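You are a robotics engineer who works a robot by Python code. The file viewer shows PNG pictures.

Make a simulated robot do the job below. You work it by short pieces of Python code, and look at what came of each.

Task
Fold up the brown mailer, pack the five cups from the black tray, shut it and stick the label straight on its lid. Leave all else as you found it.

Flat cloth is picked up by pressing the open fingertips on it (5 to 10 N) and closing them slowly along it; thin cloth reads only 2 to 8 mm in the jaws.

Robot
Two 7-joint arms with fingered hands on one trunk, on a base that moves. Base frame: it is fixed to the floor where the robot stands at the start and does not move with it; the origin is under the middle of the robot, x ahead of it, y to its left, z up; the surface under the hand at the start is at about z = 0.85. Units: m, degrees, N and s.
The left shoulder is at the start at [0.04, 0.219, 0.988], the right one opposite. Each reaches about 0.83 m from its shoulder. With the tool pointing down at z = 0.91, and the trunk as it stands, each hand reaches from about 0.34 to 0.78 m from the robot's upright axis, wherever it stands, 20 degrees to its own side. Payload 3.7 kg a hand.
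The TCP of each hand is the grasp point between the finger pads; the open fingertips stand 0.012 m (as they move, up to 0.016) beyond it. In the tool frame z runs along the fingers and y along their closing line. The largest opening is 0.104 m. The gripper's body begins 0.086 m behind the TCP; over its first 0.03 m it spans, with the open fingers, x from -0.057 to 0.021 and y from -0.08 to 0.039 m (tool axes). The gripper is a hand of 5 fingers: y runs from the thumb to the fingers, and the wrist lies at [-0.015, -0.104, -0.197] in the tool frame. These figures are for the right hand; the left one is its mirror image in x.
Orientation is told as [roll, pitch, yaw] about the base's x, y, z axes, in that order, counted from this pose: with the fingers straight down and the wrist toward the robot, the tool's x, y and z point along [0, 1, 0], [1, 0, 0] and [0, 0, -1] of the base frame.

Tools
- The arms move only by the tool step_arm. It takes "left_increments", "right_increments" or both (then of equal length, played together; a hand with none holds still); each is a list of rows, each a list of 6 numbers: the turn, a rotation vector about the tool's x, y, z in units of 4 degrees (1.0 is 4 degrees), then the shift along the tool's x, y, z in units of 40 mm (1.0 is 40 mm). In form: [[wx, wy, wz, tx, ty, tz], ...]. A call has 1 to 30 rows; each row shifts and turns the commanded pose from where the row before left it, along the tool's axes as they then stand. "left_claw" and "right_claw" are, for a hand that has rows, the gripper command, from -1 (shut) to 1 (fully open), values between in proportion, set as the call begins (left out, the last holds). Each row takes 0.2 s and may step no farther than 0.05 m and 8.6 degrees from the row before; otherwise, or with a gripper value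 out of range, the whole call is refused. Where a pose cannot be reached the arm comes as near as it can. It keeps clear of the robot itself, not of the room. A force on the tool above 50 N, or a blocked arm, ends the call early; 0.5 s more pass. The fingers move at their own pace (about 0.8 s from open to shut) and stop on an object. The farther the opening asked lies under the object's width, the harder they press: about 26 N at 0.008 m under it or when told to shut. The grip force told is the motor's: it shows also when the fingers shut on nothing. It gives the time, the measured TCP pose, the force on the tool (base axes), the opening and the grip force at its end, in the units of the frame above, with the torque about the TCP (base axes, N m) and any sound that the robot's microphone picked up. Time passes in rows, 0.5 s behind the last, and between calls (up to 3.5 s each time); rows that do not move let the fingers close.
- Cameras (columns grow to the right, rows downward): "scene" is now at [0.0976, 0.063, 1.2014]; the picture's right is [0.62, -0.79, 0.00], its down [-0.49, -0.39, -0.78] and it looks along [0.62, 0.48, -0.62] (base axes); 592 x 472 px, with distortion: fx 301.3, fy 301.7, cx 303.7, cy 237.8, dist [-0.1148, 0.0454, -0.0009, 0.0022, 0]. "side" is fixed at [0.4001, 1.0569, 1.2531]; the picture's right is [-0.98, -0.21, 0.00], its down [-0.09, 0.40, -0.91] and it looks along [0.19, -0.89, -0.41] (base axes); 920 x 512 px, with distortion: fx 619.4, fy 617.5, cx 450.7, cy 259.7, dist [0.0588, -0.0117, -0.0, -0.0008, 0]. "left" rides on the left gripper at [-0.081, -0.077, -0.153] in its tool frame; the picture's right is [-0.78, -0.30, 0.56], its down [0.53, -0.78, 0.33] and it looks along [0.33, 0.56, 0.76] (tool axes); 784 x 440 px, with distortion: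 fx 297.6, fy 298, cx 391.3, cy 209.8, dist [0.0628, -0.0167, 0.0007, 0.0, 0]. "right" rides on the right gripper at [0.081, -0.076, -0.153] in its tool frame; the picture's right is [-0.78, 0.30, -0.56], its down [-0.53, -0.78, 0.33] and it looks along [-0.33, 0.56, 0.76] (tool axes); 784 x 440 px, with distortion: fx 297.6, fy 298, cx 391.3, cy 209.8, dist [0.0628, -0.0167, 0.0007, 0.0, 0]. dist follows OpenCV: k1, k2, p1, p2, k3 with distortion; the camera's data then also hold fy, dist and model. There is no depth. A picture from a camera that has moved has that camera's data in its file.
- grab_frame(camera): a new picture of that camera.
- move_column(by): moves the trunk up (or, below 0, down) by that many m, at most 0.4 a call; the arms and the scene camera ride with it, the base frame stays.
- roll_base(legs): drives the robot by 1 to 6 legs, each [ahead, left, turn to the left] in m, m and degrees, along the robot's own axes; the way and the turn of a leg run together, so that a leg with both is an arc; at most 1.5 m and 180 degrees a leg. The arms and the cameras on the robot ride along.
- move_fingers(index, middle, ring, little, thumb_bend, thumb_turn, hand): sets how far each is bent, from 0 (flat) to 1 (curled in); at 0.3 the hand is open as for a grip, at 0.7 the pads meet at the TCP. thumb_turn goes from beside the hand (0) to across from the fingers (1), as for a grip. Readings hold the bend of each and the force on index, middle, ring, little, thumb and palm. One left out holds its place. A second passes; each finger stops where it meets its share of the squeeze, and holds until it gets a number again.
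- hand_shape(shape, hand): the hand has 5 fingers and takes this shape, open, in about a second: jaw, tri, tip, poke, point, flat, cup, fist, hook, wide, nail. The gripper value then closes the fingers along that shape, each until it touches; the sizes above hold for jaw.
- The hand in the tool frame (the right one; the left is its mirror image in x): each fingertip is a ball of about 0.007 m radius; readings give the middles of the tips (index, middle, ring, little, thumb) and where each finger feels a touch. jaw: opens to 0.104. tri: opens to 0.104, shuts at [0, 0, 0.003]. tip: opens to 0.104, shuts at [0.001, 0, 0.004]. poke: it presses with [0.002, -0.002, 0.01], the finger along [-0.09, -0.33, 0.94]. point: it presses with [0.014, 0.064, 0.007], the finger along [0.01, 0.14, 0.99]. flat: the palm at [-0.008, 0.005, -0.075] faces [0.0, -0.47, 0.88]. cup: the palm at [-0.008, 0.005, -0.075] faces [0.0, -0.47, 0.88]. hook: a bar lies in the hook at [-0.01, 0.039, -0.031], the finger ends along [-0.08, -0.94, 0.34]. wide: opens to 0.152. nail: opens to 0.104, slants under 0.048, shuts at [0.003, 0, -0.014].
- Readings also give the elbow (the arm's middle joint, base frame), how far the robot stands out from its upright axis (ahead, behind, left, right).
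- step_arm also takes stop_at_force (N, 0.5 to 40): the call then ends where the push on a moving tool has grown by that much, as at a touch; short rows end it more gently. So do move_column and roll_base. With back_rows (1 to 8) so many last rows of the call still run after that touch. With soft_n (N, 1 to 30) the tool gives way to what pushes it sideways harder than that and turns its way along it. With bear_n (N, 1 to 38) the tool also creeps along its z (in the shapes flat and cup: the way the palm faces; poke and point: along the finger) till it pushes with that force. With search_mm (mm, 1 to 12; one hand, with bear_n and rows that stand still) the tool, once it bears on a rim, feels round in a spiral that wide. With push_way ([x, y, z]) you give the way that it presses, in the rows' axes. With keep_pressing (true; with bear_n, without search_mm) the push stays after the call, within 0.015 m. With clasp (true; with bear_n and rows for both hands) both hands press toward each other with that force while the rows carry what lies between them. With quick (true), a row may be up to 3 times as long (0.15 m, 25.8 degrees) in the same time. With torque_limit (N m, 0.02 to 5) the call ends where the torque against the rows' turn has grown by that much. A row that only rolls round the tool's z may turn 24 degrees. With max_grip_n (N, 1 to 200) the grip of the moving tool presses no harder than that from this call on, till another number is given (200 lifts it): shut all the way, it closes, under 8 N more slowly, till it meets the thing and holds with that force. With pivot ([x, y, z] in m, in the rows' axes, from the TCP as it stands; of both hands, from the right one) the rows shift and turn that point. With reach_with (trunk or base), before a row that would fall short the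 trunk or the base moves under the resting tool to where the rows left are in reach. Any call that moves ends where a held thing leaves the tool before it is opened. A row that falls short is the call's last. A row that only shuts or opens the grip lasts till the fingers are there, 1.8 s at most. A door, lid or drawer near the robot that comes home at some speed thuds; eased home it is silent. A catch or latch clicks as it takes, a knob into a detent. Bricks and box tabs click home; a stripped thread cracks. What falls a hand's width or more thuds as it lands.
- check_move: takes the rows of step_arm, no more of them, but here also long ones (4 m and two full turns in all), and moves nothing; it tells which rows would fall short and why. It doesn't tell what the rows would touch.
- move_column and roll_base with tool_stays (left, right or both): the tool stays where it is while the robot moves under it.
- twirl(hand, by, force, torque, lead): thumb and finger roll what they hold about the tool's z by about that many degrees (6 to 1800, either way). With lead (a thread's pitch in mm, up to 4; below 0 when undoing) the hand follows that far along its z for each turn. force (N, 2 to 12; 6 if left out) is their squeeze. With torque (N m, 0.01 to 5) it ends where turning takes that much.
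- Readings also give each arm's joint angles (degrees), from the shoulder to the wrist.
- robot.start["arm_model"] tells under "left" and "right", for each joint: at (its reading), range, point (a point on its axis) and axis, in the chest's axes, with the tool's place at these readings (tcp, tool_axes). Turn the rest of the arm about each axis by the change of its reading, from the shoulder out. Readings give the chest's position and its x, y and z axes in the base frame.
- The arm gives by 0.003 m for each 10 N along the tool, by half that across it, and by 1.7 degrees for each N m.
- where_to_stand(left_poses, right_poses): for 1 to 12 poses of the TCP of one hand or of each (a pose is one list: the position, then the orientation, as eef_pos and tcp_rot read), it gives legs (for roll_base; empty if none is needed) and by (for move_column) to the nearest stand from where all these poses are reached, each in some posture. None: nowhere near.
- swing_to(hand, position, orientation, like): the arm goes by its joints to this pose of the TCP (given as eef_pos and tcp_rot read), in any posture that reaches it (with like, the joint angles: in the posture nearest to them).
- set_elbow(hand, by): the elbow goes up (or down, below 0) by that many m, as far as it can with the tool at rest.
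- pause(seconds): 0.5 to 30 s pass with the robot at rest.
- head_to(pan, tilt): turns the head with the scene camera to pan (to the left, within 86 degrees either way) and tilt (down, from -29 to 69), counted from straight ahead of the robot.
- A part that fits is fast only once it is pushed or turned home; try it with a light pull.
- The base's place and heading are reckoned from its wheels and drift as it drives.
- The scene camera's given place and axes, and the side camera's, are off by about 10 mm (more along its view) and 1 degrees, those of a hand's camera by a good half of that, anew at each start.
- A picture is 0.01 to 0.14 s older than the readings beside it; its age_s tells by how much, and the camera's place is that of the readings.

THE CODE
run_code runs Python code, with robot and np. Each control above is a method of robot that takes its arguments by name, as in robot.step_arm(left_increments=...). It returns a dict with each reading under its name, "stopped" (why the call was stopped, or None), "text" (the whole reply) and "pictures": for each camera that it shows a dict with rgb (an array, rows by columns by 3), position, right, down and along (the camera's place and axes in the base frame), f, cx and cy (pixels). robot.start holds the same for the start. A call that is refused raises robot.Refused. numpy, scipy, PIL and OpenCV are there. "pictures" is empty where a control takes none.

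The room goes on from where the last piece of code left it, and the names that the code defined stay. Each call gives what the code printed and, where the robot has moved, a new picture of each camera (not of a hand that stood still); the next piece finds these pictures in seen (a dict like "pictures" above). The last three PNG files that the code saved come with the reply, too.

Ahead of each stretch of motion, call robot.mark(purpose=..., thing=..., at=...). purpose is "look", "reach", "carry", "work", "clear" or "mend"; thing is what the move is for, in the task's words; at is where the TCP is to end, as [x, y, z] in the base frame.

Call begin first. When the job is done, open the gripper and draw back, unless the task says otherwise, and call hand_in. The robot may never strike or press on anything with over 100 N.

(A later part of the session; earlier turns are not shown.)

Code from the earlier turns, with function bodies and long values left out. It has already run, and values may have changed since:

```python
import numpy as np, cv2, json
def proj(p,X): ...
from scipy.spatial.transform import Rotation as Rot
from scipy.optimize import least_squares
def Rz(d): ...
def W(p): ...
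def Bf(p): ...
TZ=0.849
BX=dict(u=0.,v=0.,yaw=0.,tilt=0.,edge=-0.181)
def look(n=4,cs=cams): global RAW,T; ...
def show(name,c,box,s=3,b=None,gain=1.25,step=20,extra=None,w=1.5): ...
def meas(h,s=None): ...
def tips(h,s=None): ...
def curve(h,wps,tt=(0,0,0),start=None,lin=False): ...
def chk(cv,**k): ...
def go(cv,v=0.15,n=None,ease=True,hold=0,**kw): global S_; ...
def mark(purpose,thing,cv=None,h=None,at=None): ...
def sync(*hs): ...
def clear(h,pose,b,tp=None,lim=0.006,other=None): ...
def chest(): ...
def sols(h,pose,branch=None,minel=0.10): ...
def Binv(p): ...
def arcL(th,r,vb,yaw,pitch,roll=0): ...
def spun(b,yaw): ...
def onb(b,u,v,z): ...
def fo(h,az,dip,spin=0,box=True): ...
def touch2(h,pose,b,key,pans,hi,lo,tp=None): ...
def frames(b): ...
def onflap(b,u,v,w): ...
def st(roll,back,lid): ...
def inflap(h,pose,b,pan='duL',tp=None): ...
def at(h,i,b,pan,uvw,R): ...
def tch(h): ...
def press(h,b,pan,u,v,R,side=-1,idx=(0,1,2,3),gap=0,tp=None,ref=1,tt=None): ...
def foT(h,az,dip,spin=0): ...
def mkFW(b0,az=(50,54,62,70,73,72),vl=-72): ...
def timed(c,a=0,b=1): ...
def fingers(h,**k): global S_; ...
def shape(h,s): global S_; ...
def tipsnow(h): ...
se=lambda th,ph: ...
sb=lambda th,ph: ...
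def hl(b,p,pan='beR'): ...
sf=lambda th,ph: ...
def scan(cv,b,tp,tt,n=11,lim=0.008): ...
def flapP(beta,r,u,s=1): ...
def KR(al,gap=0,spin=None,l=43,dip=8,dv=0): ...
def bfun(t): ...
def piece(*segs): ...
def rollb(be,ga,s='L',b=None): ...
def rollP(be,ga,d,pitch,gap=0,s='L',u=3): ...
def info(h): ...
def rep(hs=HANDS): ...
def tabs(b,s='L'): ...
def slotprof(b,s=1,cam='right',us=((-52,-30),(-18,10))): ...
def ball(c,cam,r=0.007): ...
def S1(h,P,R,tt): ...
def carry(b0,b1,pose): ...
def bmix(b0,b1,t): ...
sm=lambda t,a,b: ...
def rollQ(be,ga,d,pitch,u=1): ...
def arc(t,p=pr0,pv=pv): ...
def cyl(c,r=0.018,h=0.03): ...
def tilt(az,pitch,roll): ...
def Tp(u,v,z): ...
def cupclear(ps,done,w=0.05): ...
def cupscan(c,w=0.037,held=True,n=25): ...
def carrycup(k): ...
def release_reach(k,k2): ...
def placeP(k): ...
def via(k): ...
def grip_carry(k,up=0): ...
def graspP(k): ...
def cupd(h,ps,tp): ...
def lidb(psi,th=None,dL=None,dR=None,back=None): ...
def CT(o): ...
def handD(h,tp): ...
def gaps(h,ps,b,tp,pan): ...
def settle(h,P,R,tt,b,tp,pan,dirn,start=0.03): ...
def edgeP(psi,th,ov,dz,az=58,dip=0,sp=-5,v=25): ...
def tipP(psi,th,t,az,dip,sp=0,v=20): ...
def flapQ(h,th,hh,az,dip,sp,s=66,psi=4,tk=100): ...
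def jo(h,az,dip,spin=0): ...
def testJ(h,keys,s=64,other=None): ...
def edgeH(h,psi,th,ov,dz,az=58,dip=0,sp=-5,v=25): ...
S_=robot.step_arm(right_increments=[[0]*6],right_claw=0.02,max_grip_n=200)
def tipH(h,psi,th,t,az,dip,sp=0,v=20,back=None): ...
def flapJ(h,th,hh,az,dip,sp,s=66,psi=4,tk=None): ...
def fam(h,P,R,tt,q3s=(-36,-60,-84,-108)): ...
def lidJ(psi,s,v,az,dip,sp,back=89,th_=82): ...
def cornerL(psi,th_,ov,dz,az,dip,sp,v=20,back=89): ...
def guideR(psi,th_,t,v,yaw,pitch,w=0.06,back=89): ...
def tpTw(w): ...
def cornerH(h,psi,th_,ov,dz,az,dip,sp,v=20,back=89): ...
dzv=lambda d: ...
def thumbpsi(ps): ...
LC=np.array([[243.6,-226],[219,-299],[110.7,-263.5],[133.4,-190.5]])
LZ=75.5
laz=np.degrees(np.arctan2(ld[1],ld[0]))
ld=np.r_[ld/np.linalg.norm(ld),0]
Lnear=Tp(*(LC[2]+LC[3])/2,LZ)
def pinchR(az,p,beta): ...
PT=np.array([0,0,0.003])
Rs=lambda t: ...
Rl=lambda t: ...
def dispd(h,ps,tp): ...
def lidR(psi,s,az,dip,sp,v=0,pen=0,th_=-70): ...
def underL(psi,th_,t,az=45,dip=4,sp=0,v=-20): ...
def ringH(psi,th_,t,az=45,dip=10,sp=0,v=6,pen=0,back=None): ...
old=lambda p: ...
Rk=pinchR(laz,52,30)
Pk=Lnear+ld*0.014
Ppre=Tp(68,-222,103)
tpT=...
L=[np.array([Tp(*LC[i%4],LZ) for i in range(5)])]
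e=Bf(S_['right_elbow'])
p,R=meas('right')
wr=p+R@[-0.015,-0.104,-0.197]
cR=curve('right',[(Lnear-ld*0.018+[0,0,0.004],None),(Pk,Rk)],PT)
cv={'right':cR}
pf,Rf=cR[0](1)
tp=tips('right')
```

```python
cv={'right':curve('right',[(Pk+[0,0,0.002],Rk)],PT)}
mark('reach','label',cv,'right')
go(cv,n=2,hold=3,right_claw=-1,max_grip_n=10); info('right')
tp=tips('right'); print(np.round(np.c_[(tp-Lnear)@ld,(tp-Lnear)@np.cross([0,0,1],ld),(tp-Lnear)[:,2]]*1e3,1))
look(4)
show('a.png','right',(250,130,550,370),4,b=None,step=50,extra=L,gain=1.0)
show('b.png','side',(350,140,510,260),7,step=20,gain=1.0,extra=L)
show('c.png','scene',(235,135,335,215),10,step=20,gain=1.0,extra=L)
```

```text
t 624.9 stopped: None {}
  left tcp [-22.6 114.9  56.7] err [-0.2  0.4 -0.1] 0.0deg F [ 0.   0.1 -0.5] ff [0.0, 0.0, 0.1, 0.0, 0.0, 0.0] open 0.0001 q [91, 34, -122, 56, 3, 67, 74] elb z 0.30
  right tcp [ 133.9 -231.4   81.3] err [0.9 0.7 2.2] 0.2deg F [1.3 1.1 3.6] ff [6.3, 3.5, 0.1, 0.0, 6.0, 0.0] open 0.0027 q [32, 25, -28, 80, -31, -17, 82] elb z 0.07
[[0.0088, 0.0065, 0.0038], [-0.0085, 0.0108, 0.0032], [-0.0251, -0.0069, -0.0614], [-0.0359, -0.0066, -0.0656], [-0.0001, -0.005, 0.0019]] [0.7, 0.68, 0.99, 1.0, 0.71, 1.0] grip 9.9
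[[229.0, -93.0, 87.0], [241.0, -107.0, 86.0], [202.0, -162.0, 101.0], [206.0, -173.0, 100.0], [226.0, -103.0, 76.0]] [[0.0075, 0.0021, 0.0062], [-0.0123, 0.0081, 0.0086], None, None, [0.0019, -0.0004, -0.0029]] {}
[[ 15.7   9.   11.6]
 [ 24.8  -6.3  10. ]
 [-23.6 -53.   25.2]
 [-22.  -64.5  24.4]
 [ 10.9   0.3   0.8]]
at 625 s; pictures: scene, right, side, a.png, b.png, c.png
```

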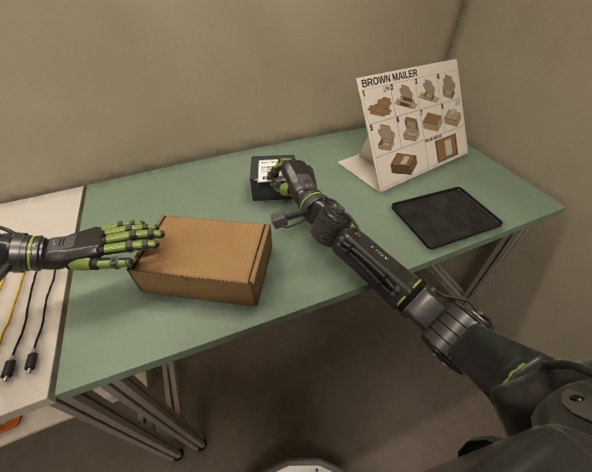

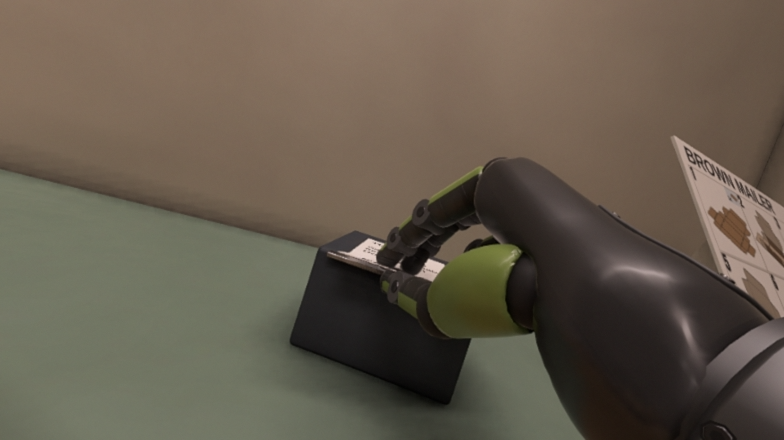

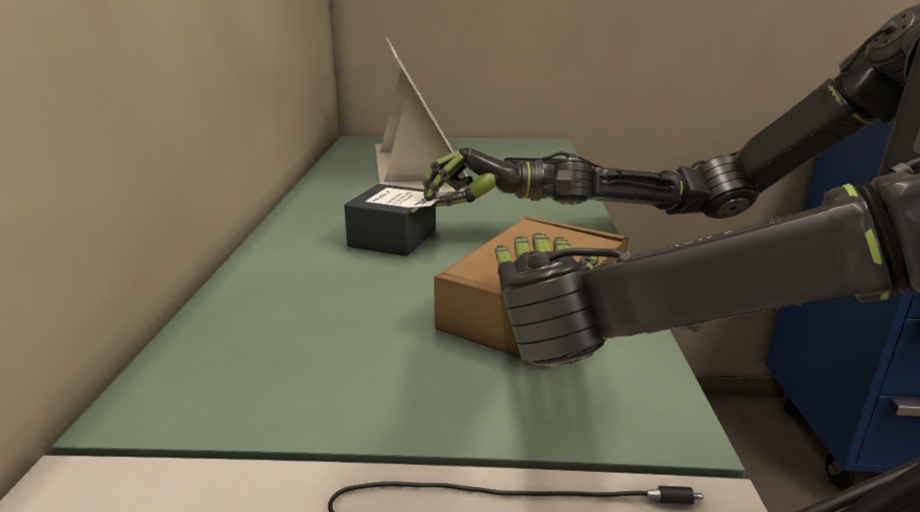

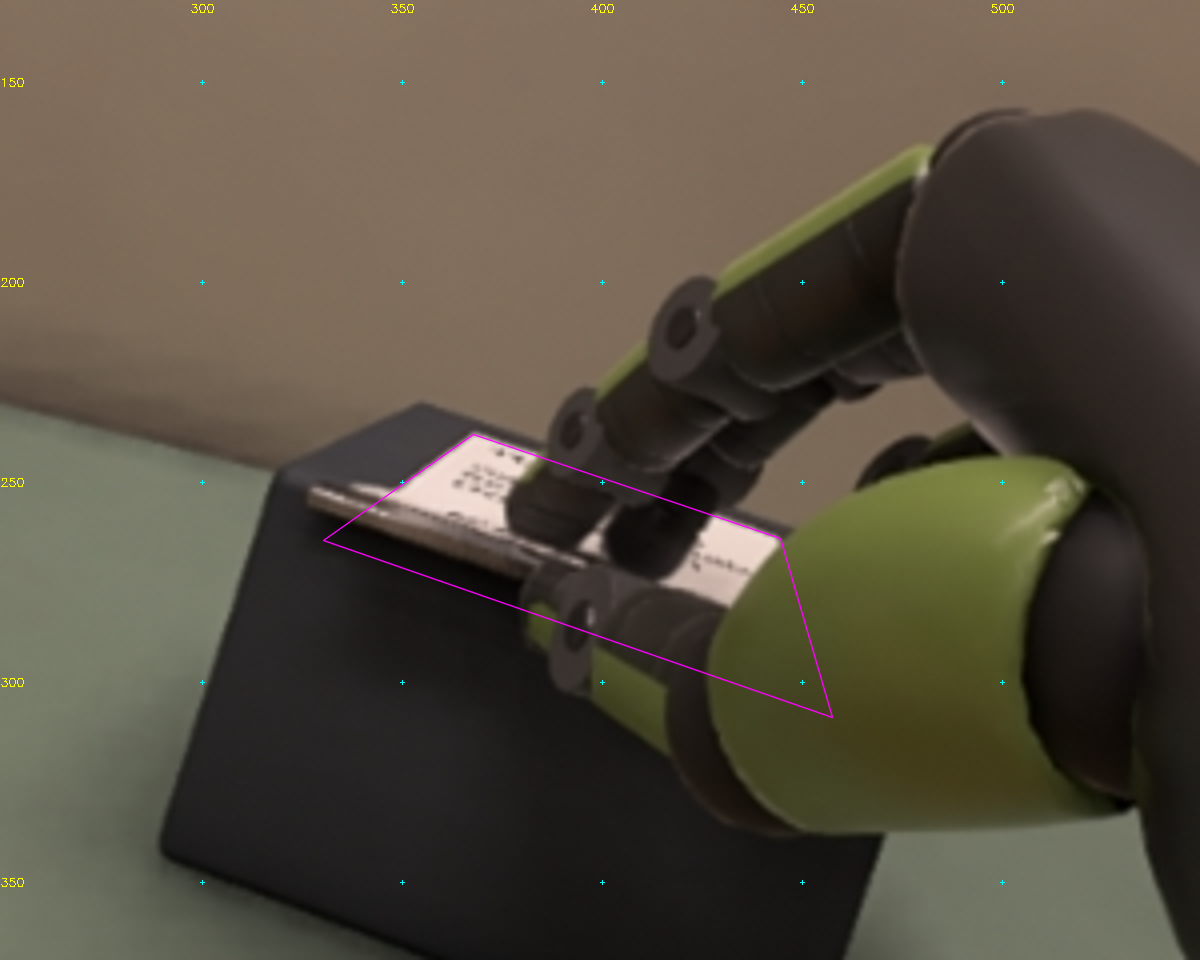

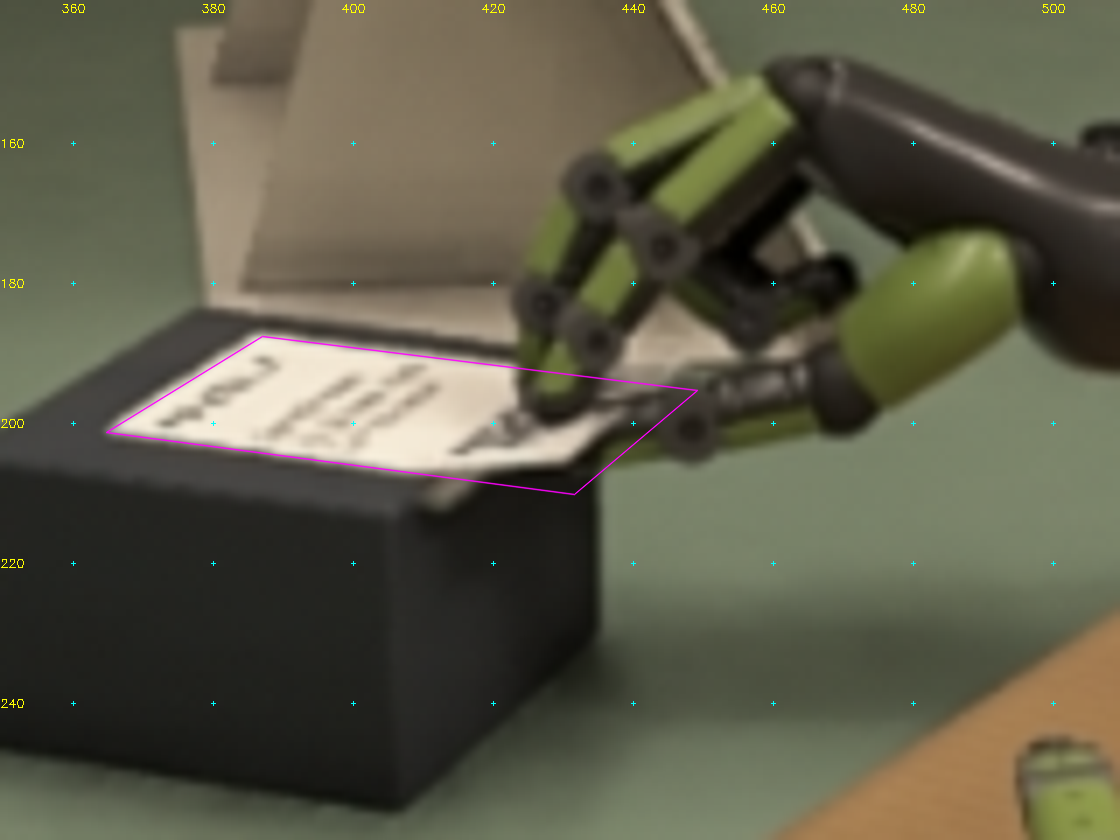

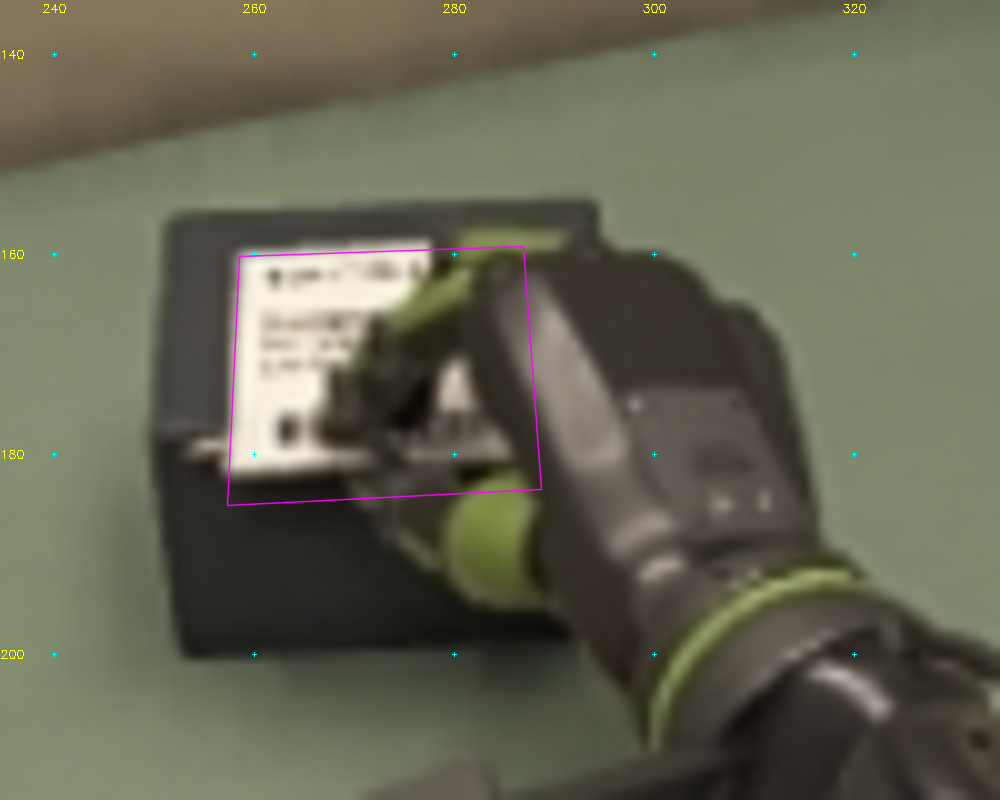

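```python
cv={'right':curve('right',[(Pk+ld*0.009+[0,0,0.031],Rk)],PT)}
mark('work','label',cv,'right')
go(cv,v=0.03); info('right')
look(4)
show('a.png','right',(250,130,550,370),4,b=None,step=50,extra=L,gain=1.0)
show('b.png','side',(335,130,510,260),6.5,step=20,gain=1.0,extra=L)
```

```text
t 626.7 stopped: None {}
  left tcp [-22.5 114.4  56.7] err [-0.1 -0.1 -0.1] 0.0deg F [ 0.6  0.1 -0.1] ff [0.0, 0.0, 0.0, 0.0, 0.0, 0.0] open 0.0001 q [91, 34, -122, 56, 3, 67, 74] elb z 0.30
  right tcp [ 141.3 -236.2  107.8] err [-0.2 -1.3 -0.3] 0.2deg F [ 0.2 -0.2  0.2] ff [2.2, 1.5, 0.0, 0.1, 3.4, 0.0] open 0.0035 q [37, 29, -32, 81, -24, -20, 81] elb z 0.09
[[0.0087, 0.003, 0.0036], [-0.0088, 0.0087, 0.0026], [-0.0251, -0.0043, -0.0655], [-0.0367, -0.0048, -0.0708], [-0.0016, -0.006, 0.0025]] [0.71, 0.7, 1.0, 1.0, 0.71, 1.0] grip 7.2
[[236.0, -94.0, 111.0], [248.0, -108.0, 111.0], [210.0, -164.0, 132.0], [213.0, -177.0, 131.0], [235.0, -104.0, 101.0]] [[0.0061, -0.0015, 0.0028], [-0.0108, 0.0029, 0.002], None, None, [0.0009, 0.0002, 0.0019]] {}
at 627 s; pictures: scene, right, side, a.png, b.png
```

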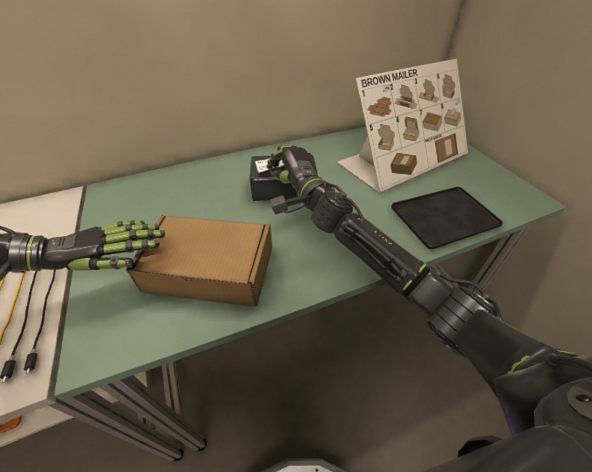

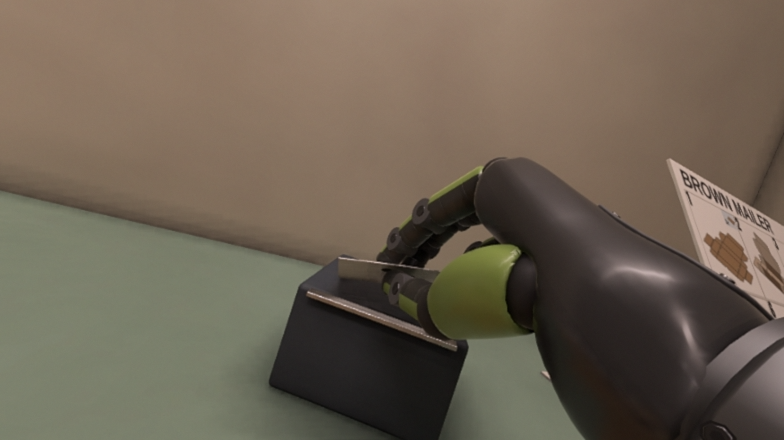

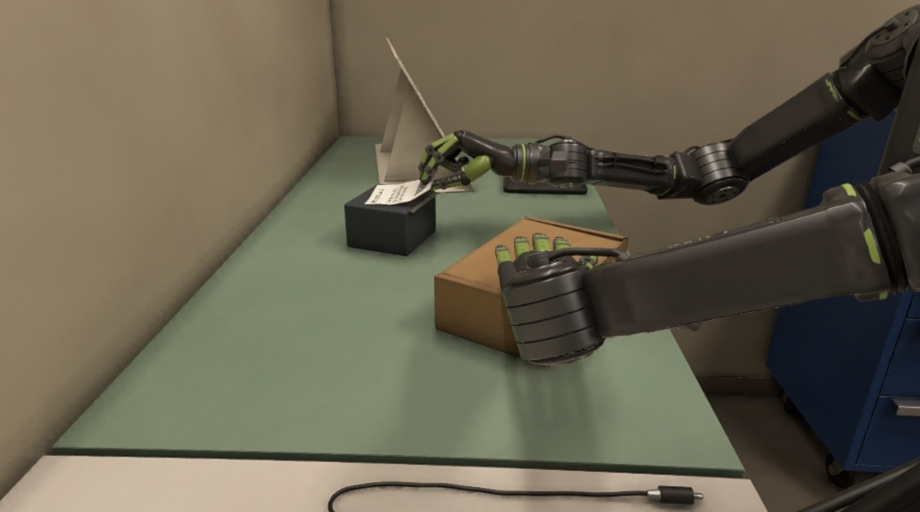

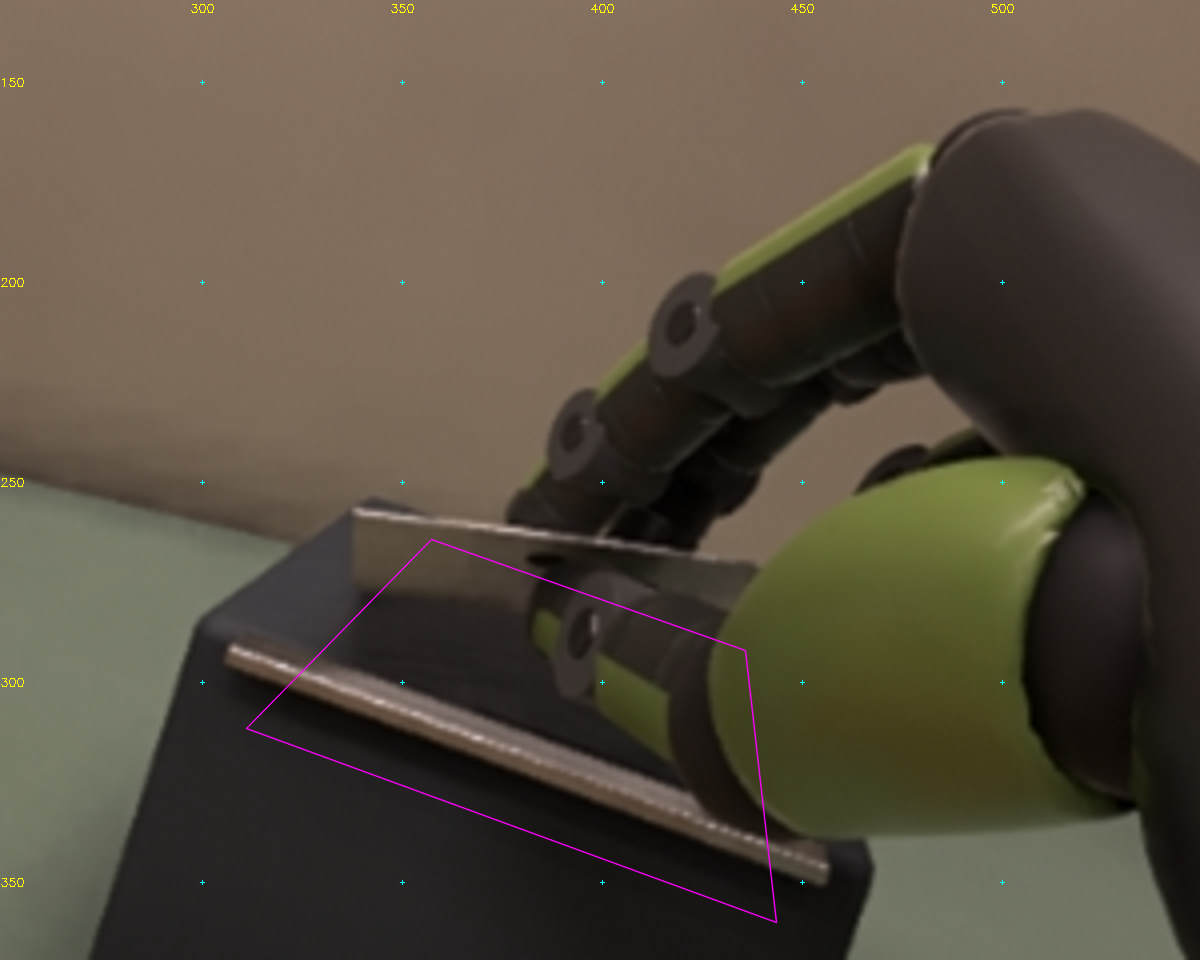

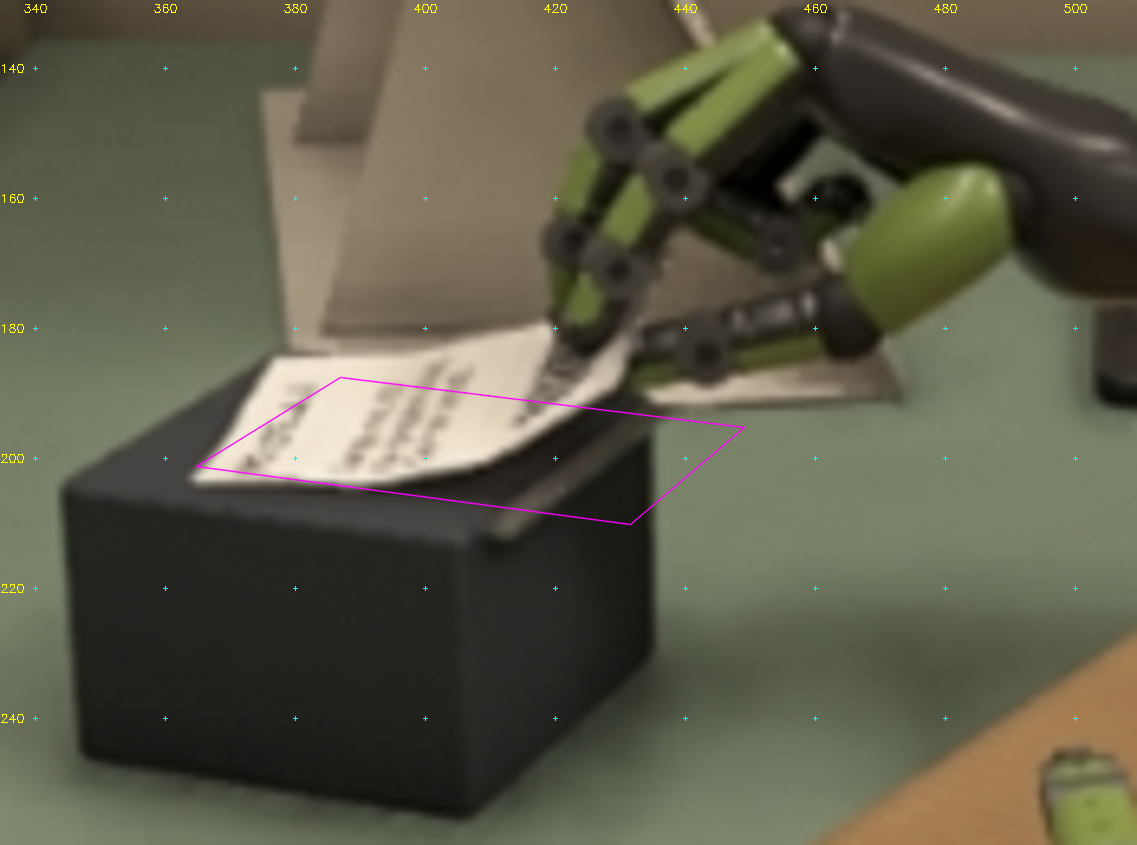

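```python
cv={'right':curve('right',[(Pk+ld*0.018+[0,0,0.065],Rk),(Pk+ld*0.0+[-0.012,0.02,0.108],Rk)],PT)}
mark('carry','label',cv,'right')
go(cv,v=0.07); info('right')
look(8)
show('a.png','right',(250,180,550,420),4,b=None,step=20,gain=1.3)
show('b.png','side',(350,90,510,230),7,step=10,gain=1.0)
show('c.png','scene',(215,100,315,190),10,step=10,gain=1.0)
```

```text
t 628.6 stopped: None {}
  left tcp [-22.5 114.6  56.8] err [-0.1  0.1  0. ] 0.0deg F [ 0.5 -0.8 -0.8] ff [0.0, 0.1, 0.0, 0.0, 0.0, 0.0] open 0.0001 q [91, 34, -122, 56, 3, 67, 74] elb z 0.30
  right tcp [ 121.1 -211.9  185.1] err [0.1 0.3 0. ] 0.2deg F [-0.3 -0.1 -0.1] ff [2.5, 1.5, 0.0, 0.0, 3.5, 0.1] open 0.0028 q [44, 34, -39, 94, -12, -34, 77] elb z 0.12
[[0.0076, 0.0039, 0.0041], [-0.0088, 0.0087, 0.0026], [-0.0251, -0.0043, -0.0655], [-0.0363, -0.005, -0.0708], [-0.0016, -0.006, 0.0025]] [0.71, 0.7, 1.0, 1.0, 0.71, 1.0] grip 6.8
[[207.0, -83.0, 188.0], [219.0, -96.0, 188.0], [180.0, -153.0, 209.0], [183.0, -165.0, 208.0], [206.0, -93.0, 179.0]] [[0.0068, -0.0004, 0.0032], [-0.0104, 0.0031, 0.0009], None, None, [0.0012, -0.0002, 0.002]] {}
at 629 s; pictures: scene, right, side, a.png, b.png, c.png
```

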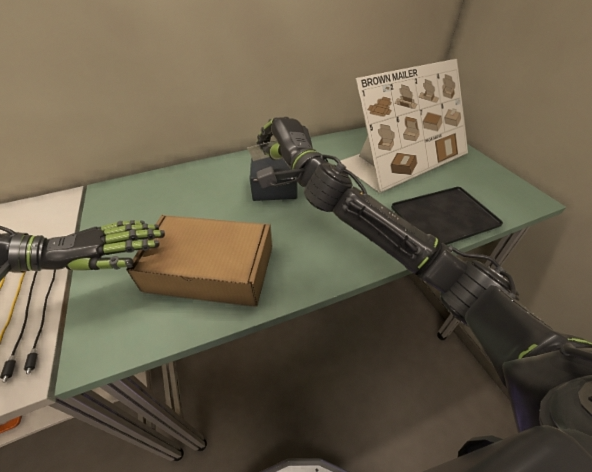

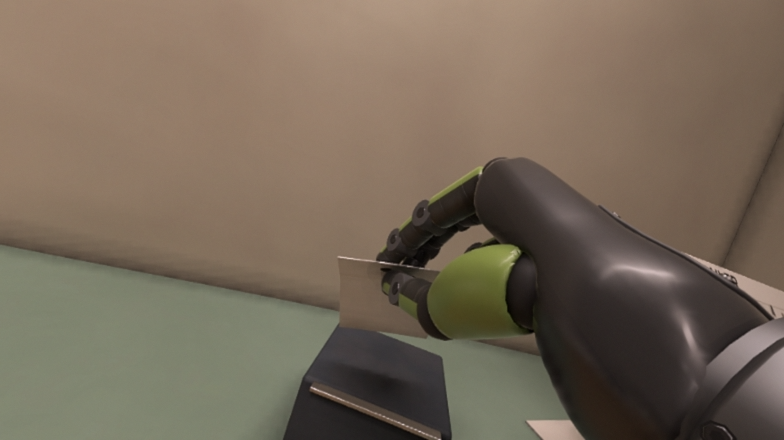

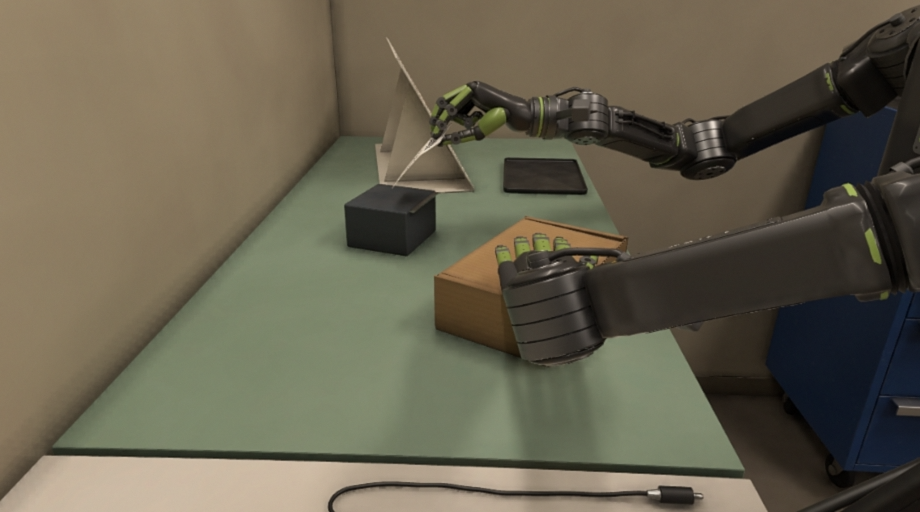

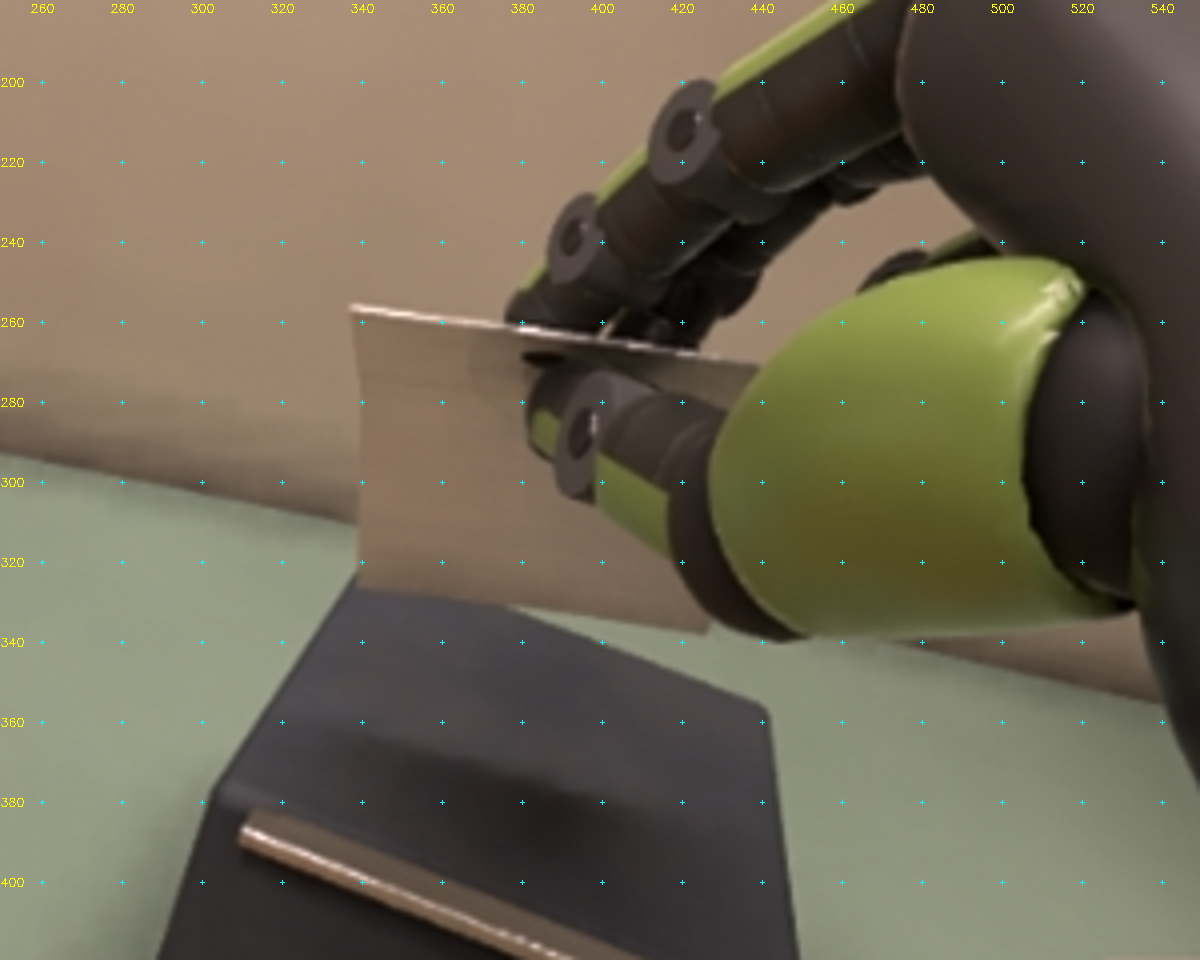

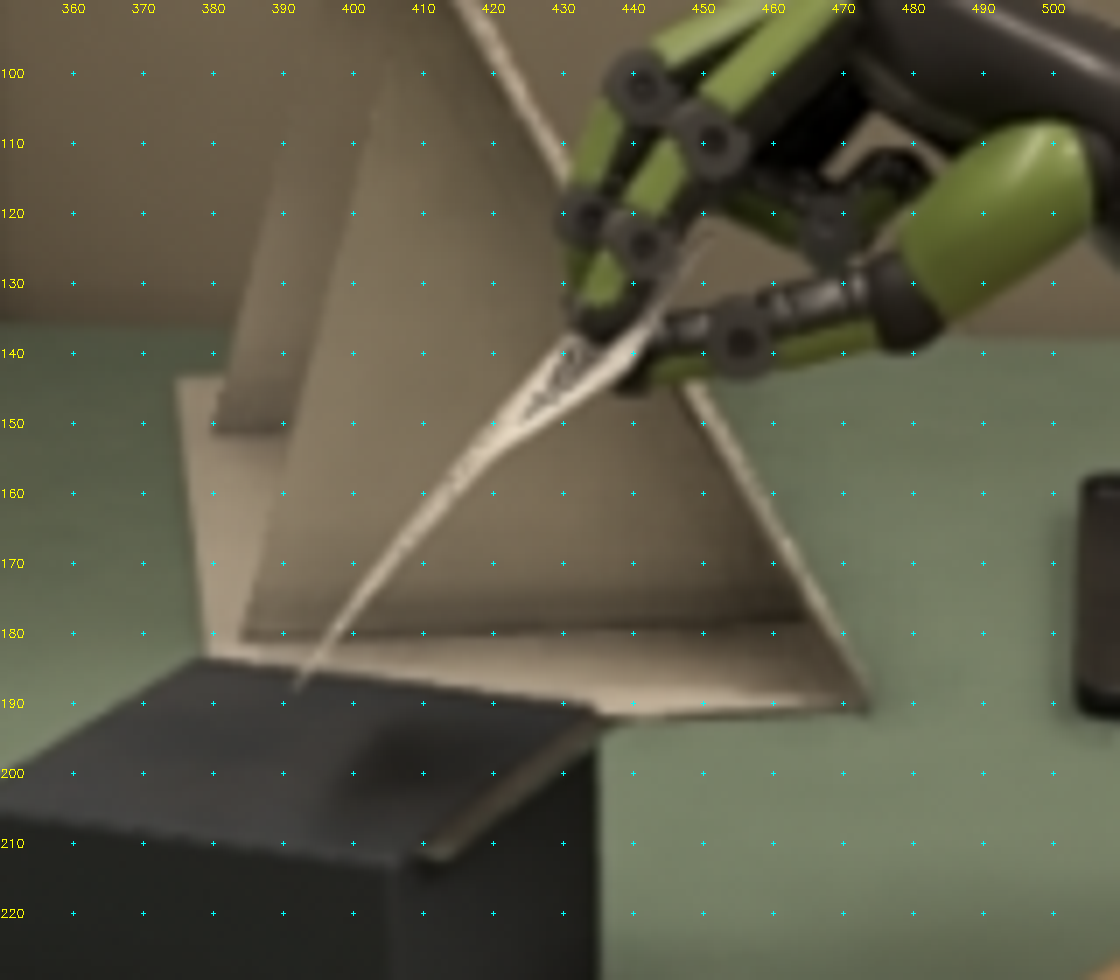

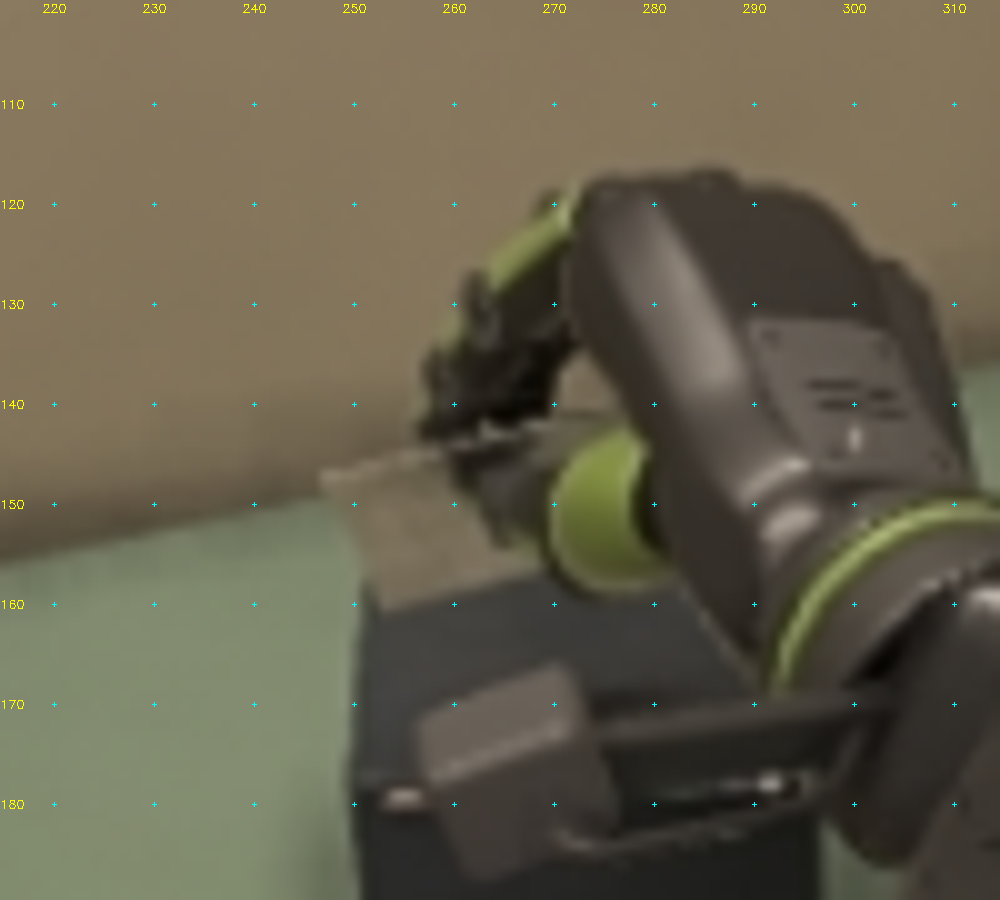

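```python
LW=38.;LL=116.
def labpt(x,a,s,base=None):
    "x: rotvec(3) and place(3, mm) of the first strip in base pose; bends x[6:9] (deg, + droops); a along, s left"
    p,R=base or (np.zeros(3),np.eye(3)); Rl=R@Rot.from_rotvec(x[:3]).as_matrix(); o=p+R@np.array(x[3:6])*1e-3; ang=0; q=np.zeros(3); rest=a
    for i in range(4):
        d=min(rest,LL/4) if i<3 else rest; q=q+d*np.array([np.cos(ang),0,-np.sin(ang)]); rest-=d
        if i<3: ang+=np.radians(x[6+i])
        if rest<=0: break
    return o+Rl@(q+[0,s,0])*1e-3
def labline(x,base=None):
    A=np.linspace(0,LL,9); return [np.array([labpt(x,a,LW,base) for a in A]+[labpt(x,a,-LW,base) for a in A[::-1]]+[labpt(x,0,LW,base)])]
def segd(P,uv):
    A,B=P[:-1],P[1:]; d=B-A; t=np.clip(((uv-A)*d).sum(1)/(d*d).sum(1),0,1); e=A+t[:,None]*d-uv; i=np.linalg.norm(e,axis=1).argmin(); n=np.array([-d[i,1],d[i,0]])/np.linalg.norm(d[i]); return e[i]@n
def fitlab(x0,pts,edges,base,w={'right':1,'side':0.7,'scene':0.7,'left':0.7},prior=True):
    def f(x):
        r=[w[c]*(proj(T[c],labpt(x,a,s,base))[0]-uv) for c,a,s,uv in pts]
        for c,e,uv in edges:
            P=np.array([labpt(x,a,LW if e=='L' else -LW,base) for a in np.linspace(0,LL,5)] if e in'LR' else [labpt(x,0 if e=='N' else LL,s,base) for s in np.linspace(-LW,LW,3)])
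            r.append([w[c]*segd(proj(T[c],P),np.array(uv))])
        if prior: r.append([0.3*(x[7]-0.45*x[6]),0.3*(x[8]-0.12*x[6])])
        return np.concatenate(r)
    r=least_squares(f,x0,x_scale=[.02]*3+[1]*6); print(np.round(r.x,3),np.round(r.fun,1)); return r.x
base=meas('right')
Rl0=Rz(laz)@Rot.from_euler('y',38,degrees=True).as_matrix()
x0=np.r_[Rot.from_matrix(base[1].T@Rl0).as_rotvec(),(PT-base[1].T@Rl0@[0.014,0,0])*1e3,8,4,1]
pts=[('right',0,LW,(337,256)),('right',LL,LW,(339,326)),('right',LL,-LW,(426,337.5)),('side',LL,LW,(391.7,188.3)),('side',0,-LW,(451.5,122.3)),('scene',0,LW,(246.4,147)),('scene',LL,LW,(252.6,161))]
edges=[('right','N',(400,264)),('right','N',(436,270)),('right','L',(339.6,275)),('right','L',(339.8,298)),('side','L',(421,154)),('side','L',(432,147)),('side','N',(444,135.5)),('scene','N',(273,141)),('scene','F',(266,158))]
XL=fitlab(x0,pts,edges,base)
Rl=base[1]@Rot.from_rotvec(XL[:3]).as_matrix(); print('label ypr',Rot.from_matrix(Rl).as_euler('ZYX',degrees=True),'cross axis',Rl[:,1],'az of cross-90',np.degrees(np.arctan2(Rl[1,1],Rl[0,1]))-90)
print('pinch in label',np.round(Rl.T@(base[0]+base[1]@PT-labpt(XL,0,0,base))*1e3,1),'tips in label',np.round((tips('right')-labpt(XL,0,0,base))@Rl*1e3,1).tolist())
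LN=labline(XL,base)
show('a.png','right',(290,220,490,380),6,step=20,gain=1.3,extra=LN)
show('b.png','side',(370,100,490,210),9,step=10,gain=1.0,extra=LN)
show('c.png','scene',(225,120,305,190),12,step=10,gain=1.0,extra=LN)
```

```text
[ -1.163  -1.5    -1.725   4.897  -0.793 -10.513  13.438   6.056   1.622] [-0.  -0.3 -0.1 -0.   0.1 -0.  -0.2  0.6  0.2  0.6  0.   1.  -0.1  0.
 -0.4  0.5 -0.3 -0.  -0.1  0.1 -0.1 -0.3  0.3  0.   0. ]
label ypr [-15.39265583  31.13983384 -10.70479365] cross axis [ 0.16820285  0.97284733 -0.15898386] az of cross-90 -9.809318180264626
pinch in label [14.2  2.1 -0.5] tips in label [[12.2, 8.3, 5.1], [19.0, -7.5, 5.8], [-35.0, -51.0, -10.3], [-34.6, -63.0, -13.7], [13.8, 1.7, -6.7]]
at 629 s; pictures: a.png, b.png, c.png
```

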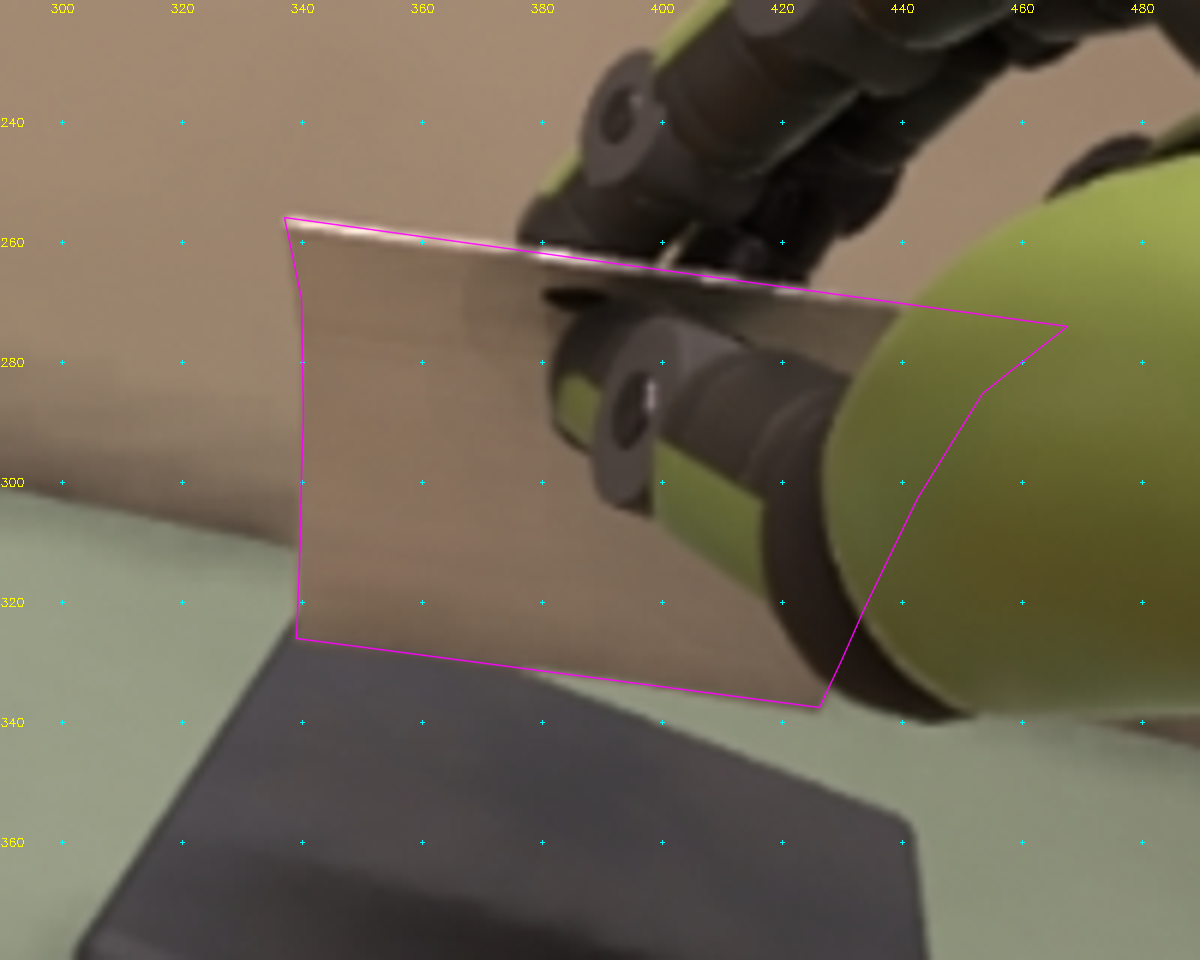

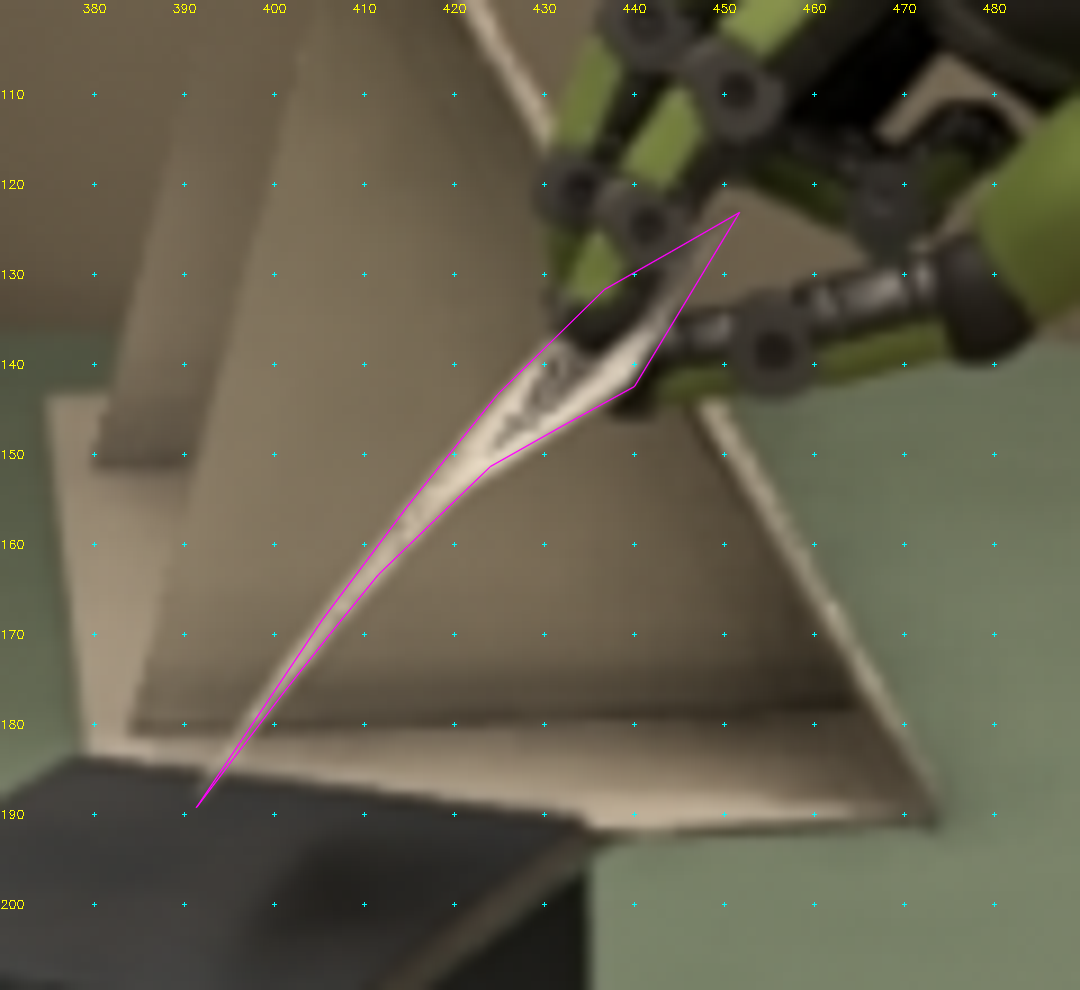

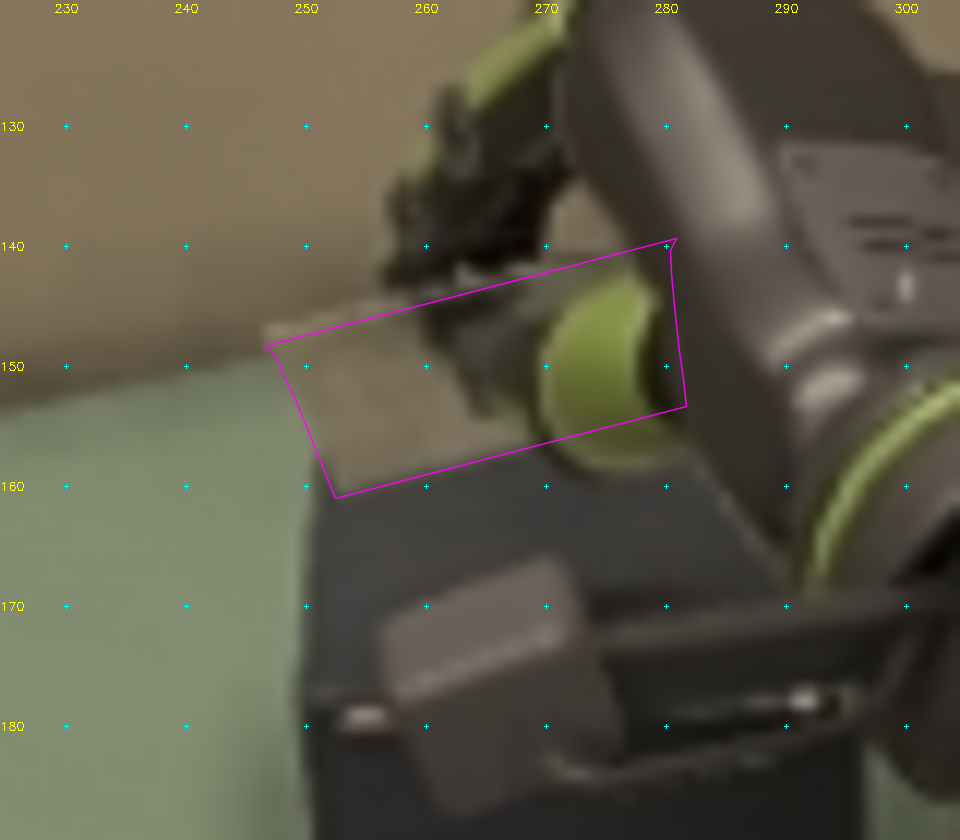

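```python
show('a.png','scene',(115,200,285,315),7,step=10,gain=1.15)
show('b.png','side',(420,205,640,345),5.5,step=10,gain=1.25)
show('c.png','left',(300,40,540,330),4,step=10,gain=1.25)
```

```text
at 629 s; pictures: a.png, b.png, c.png
```

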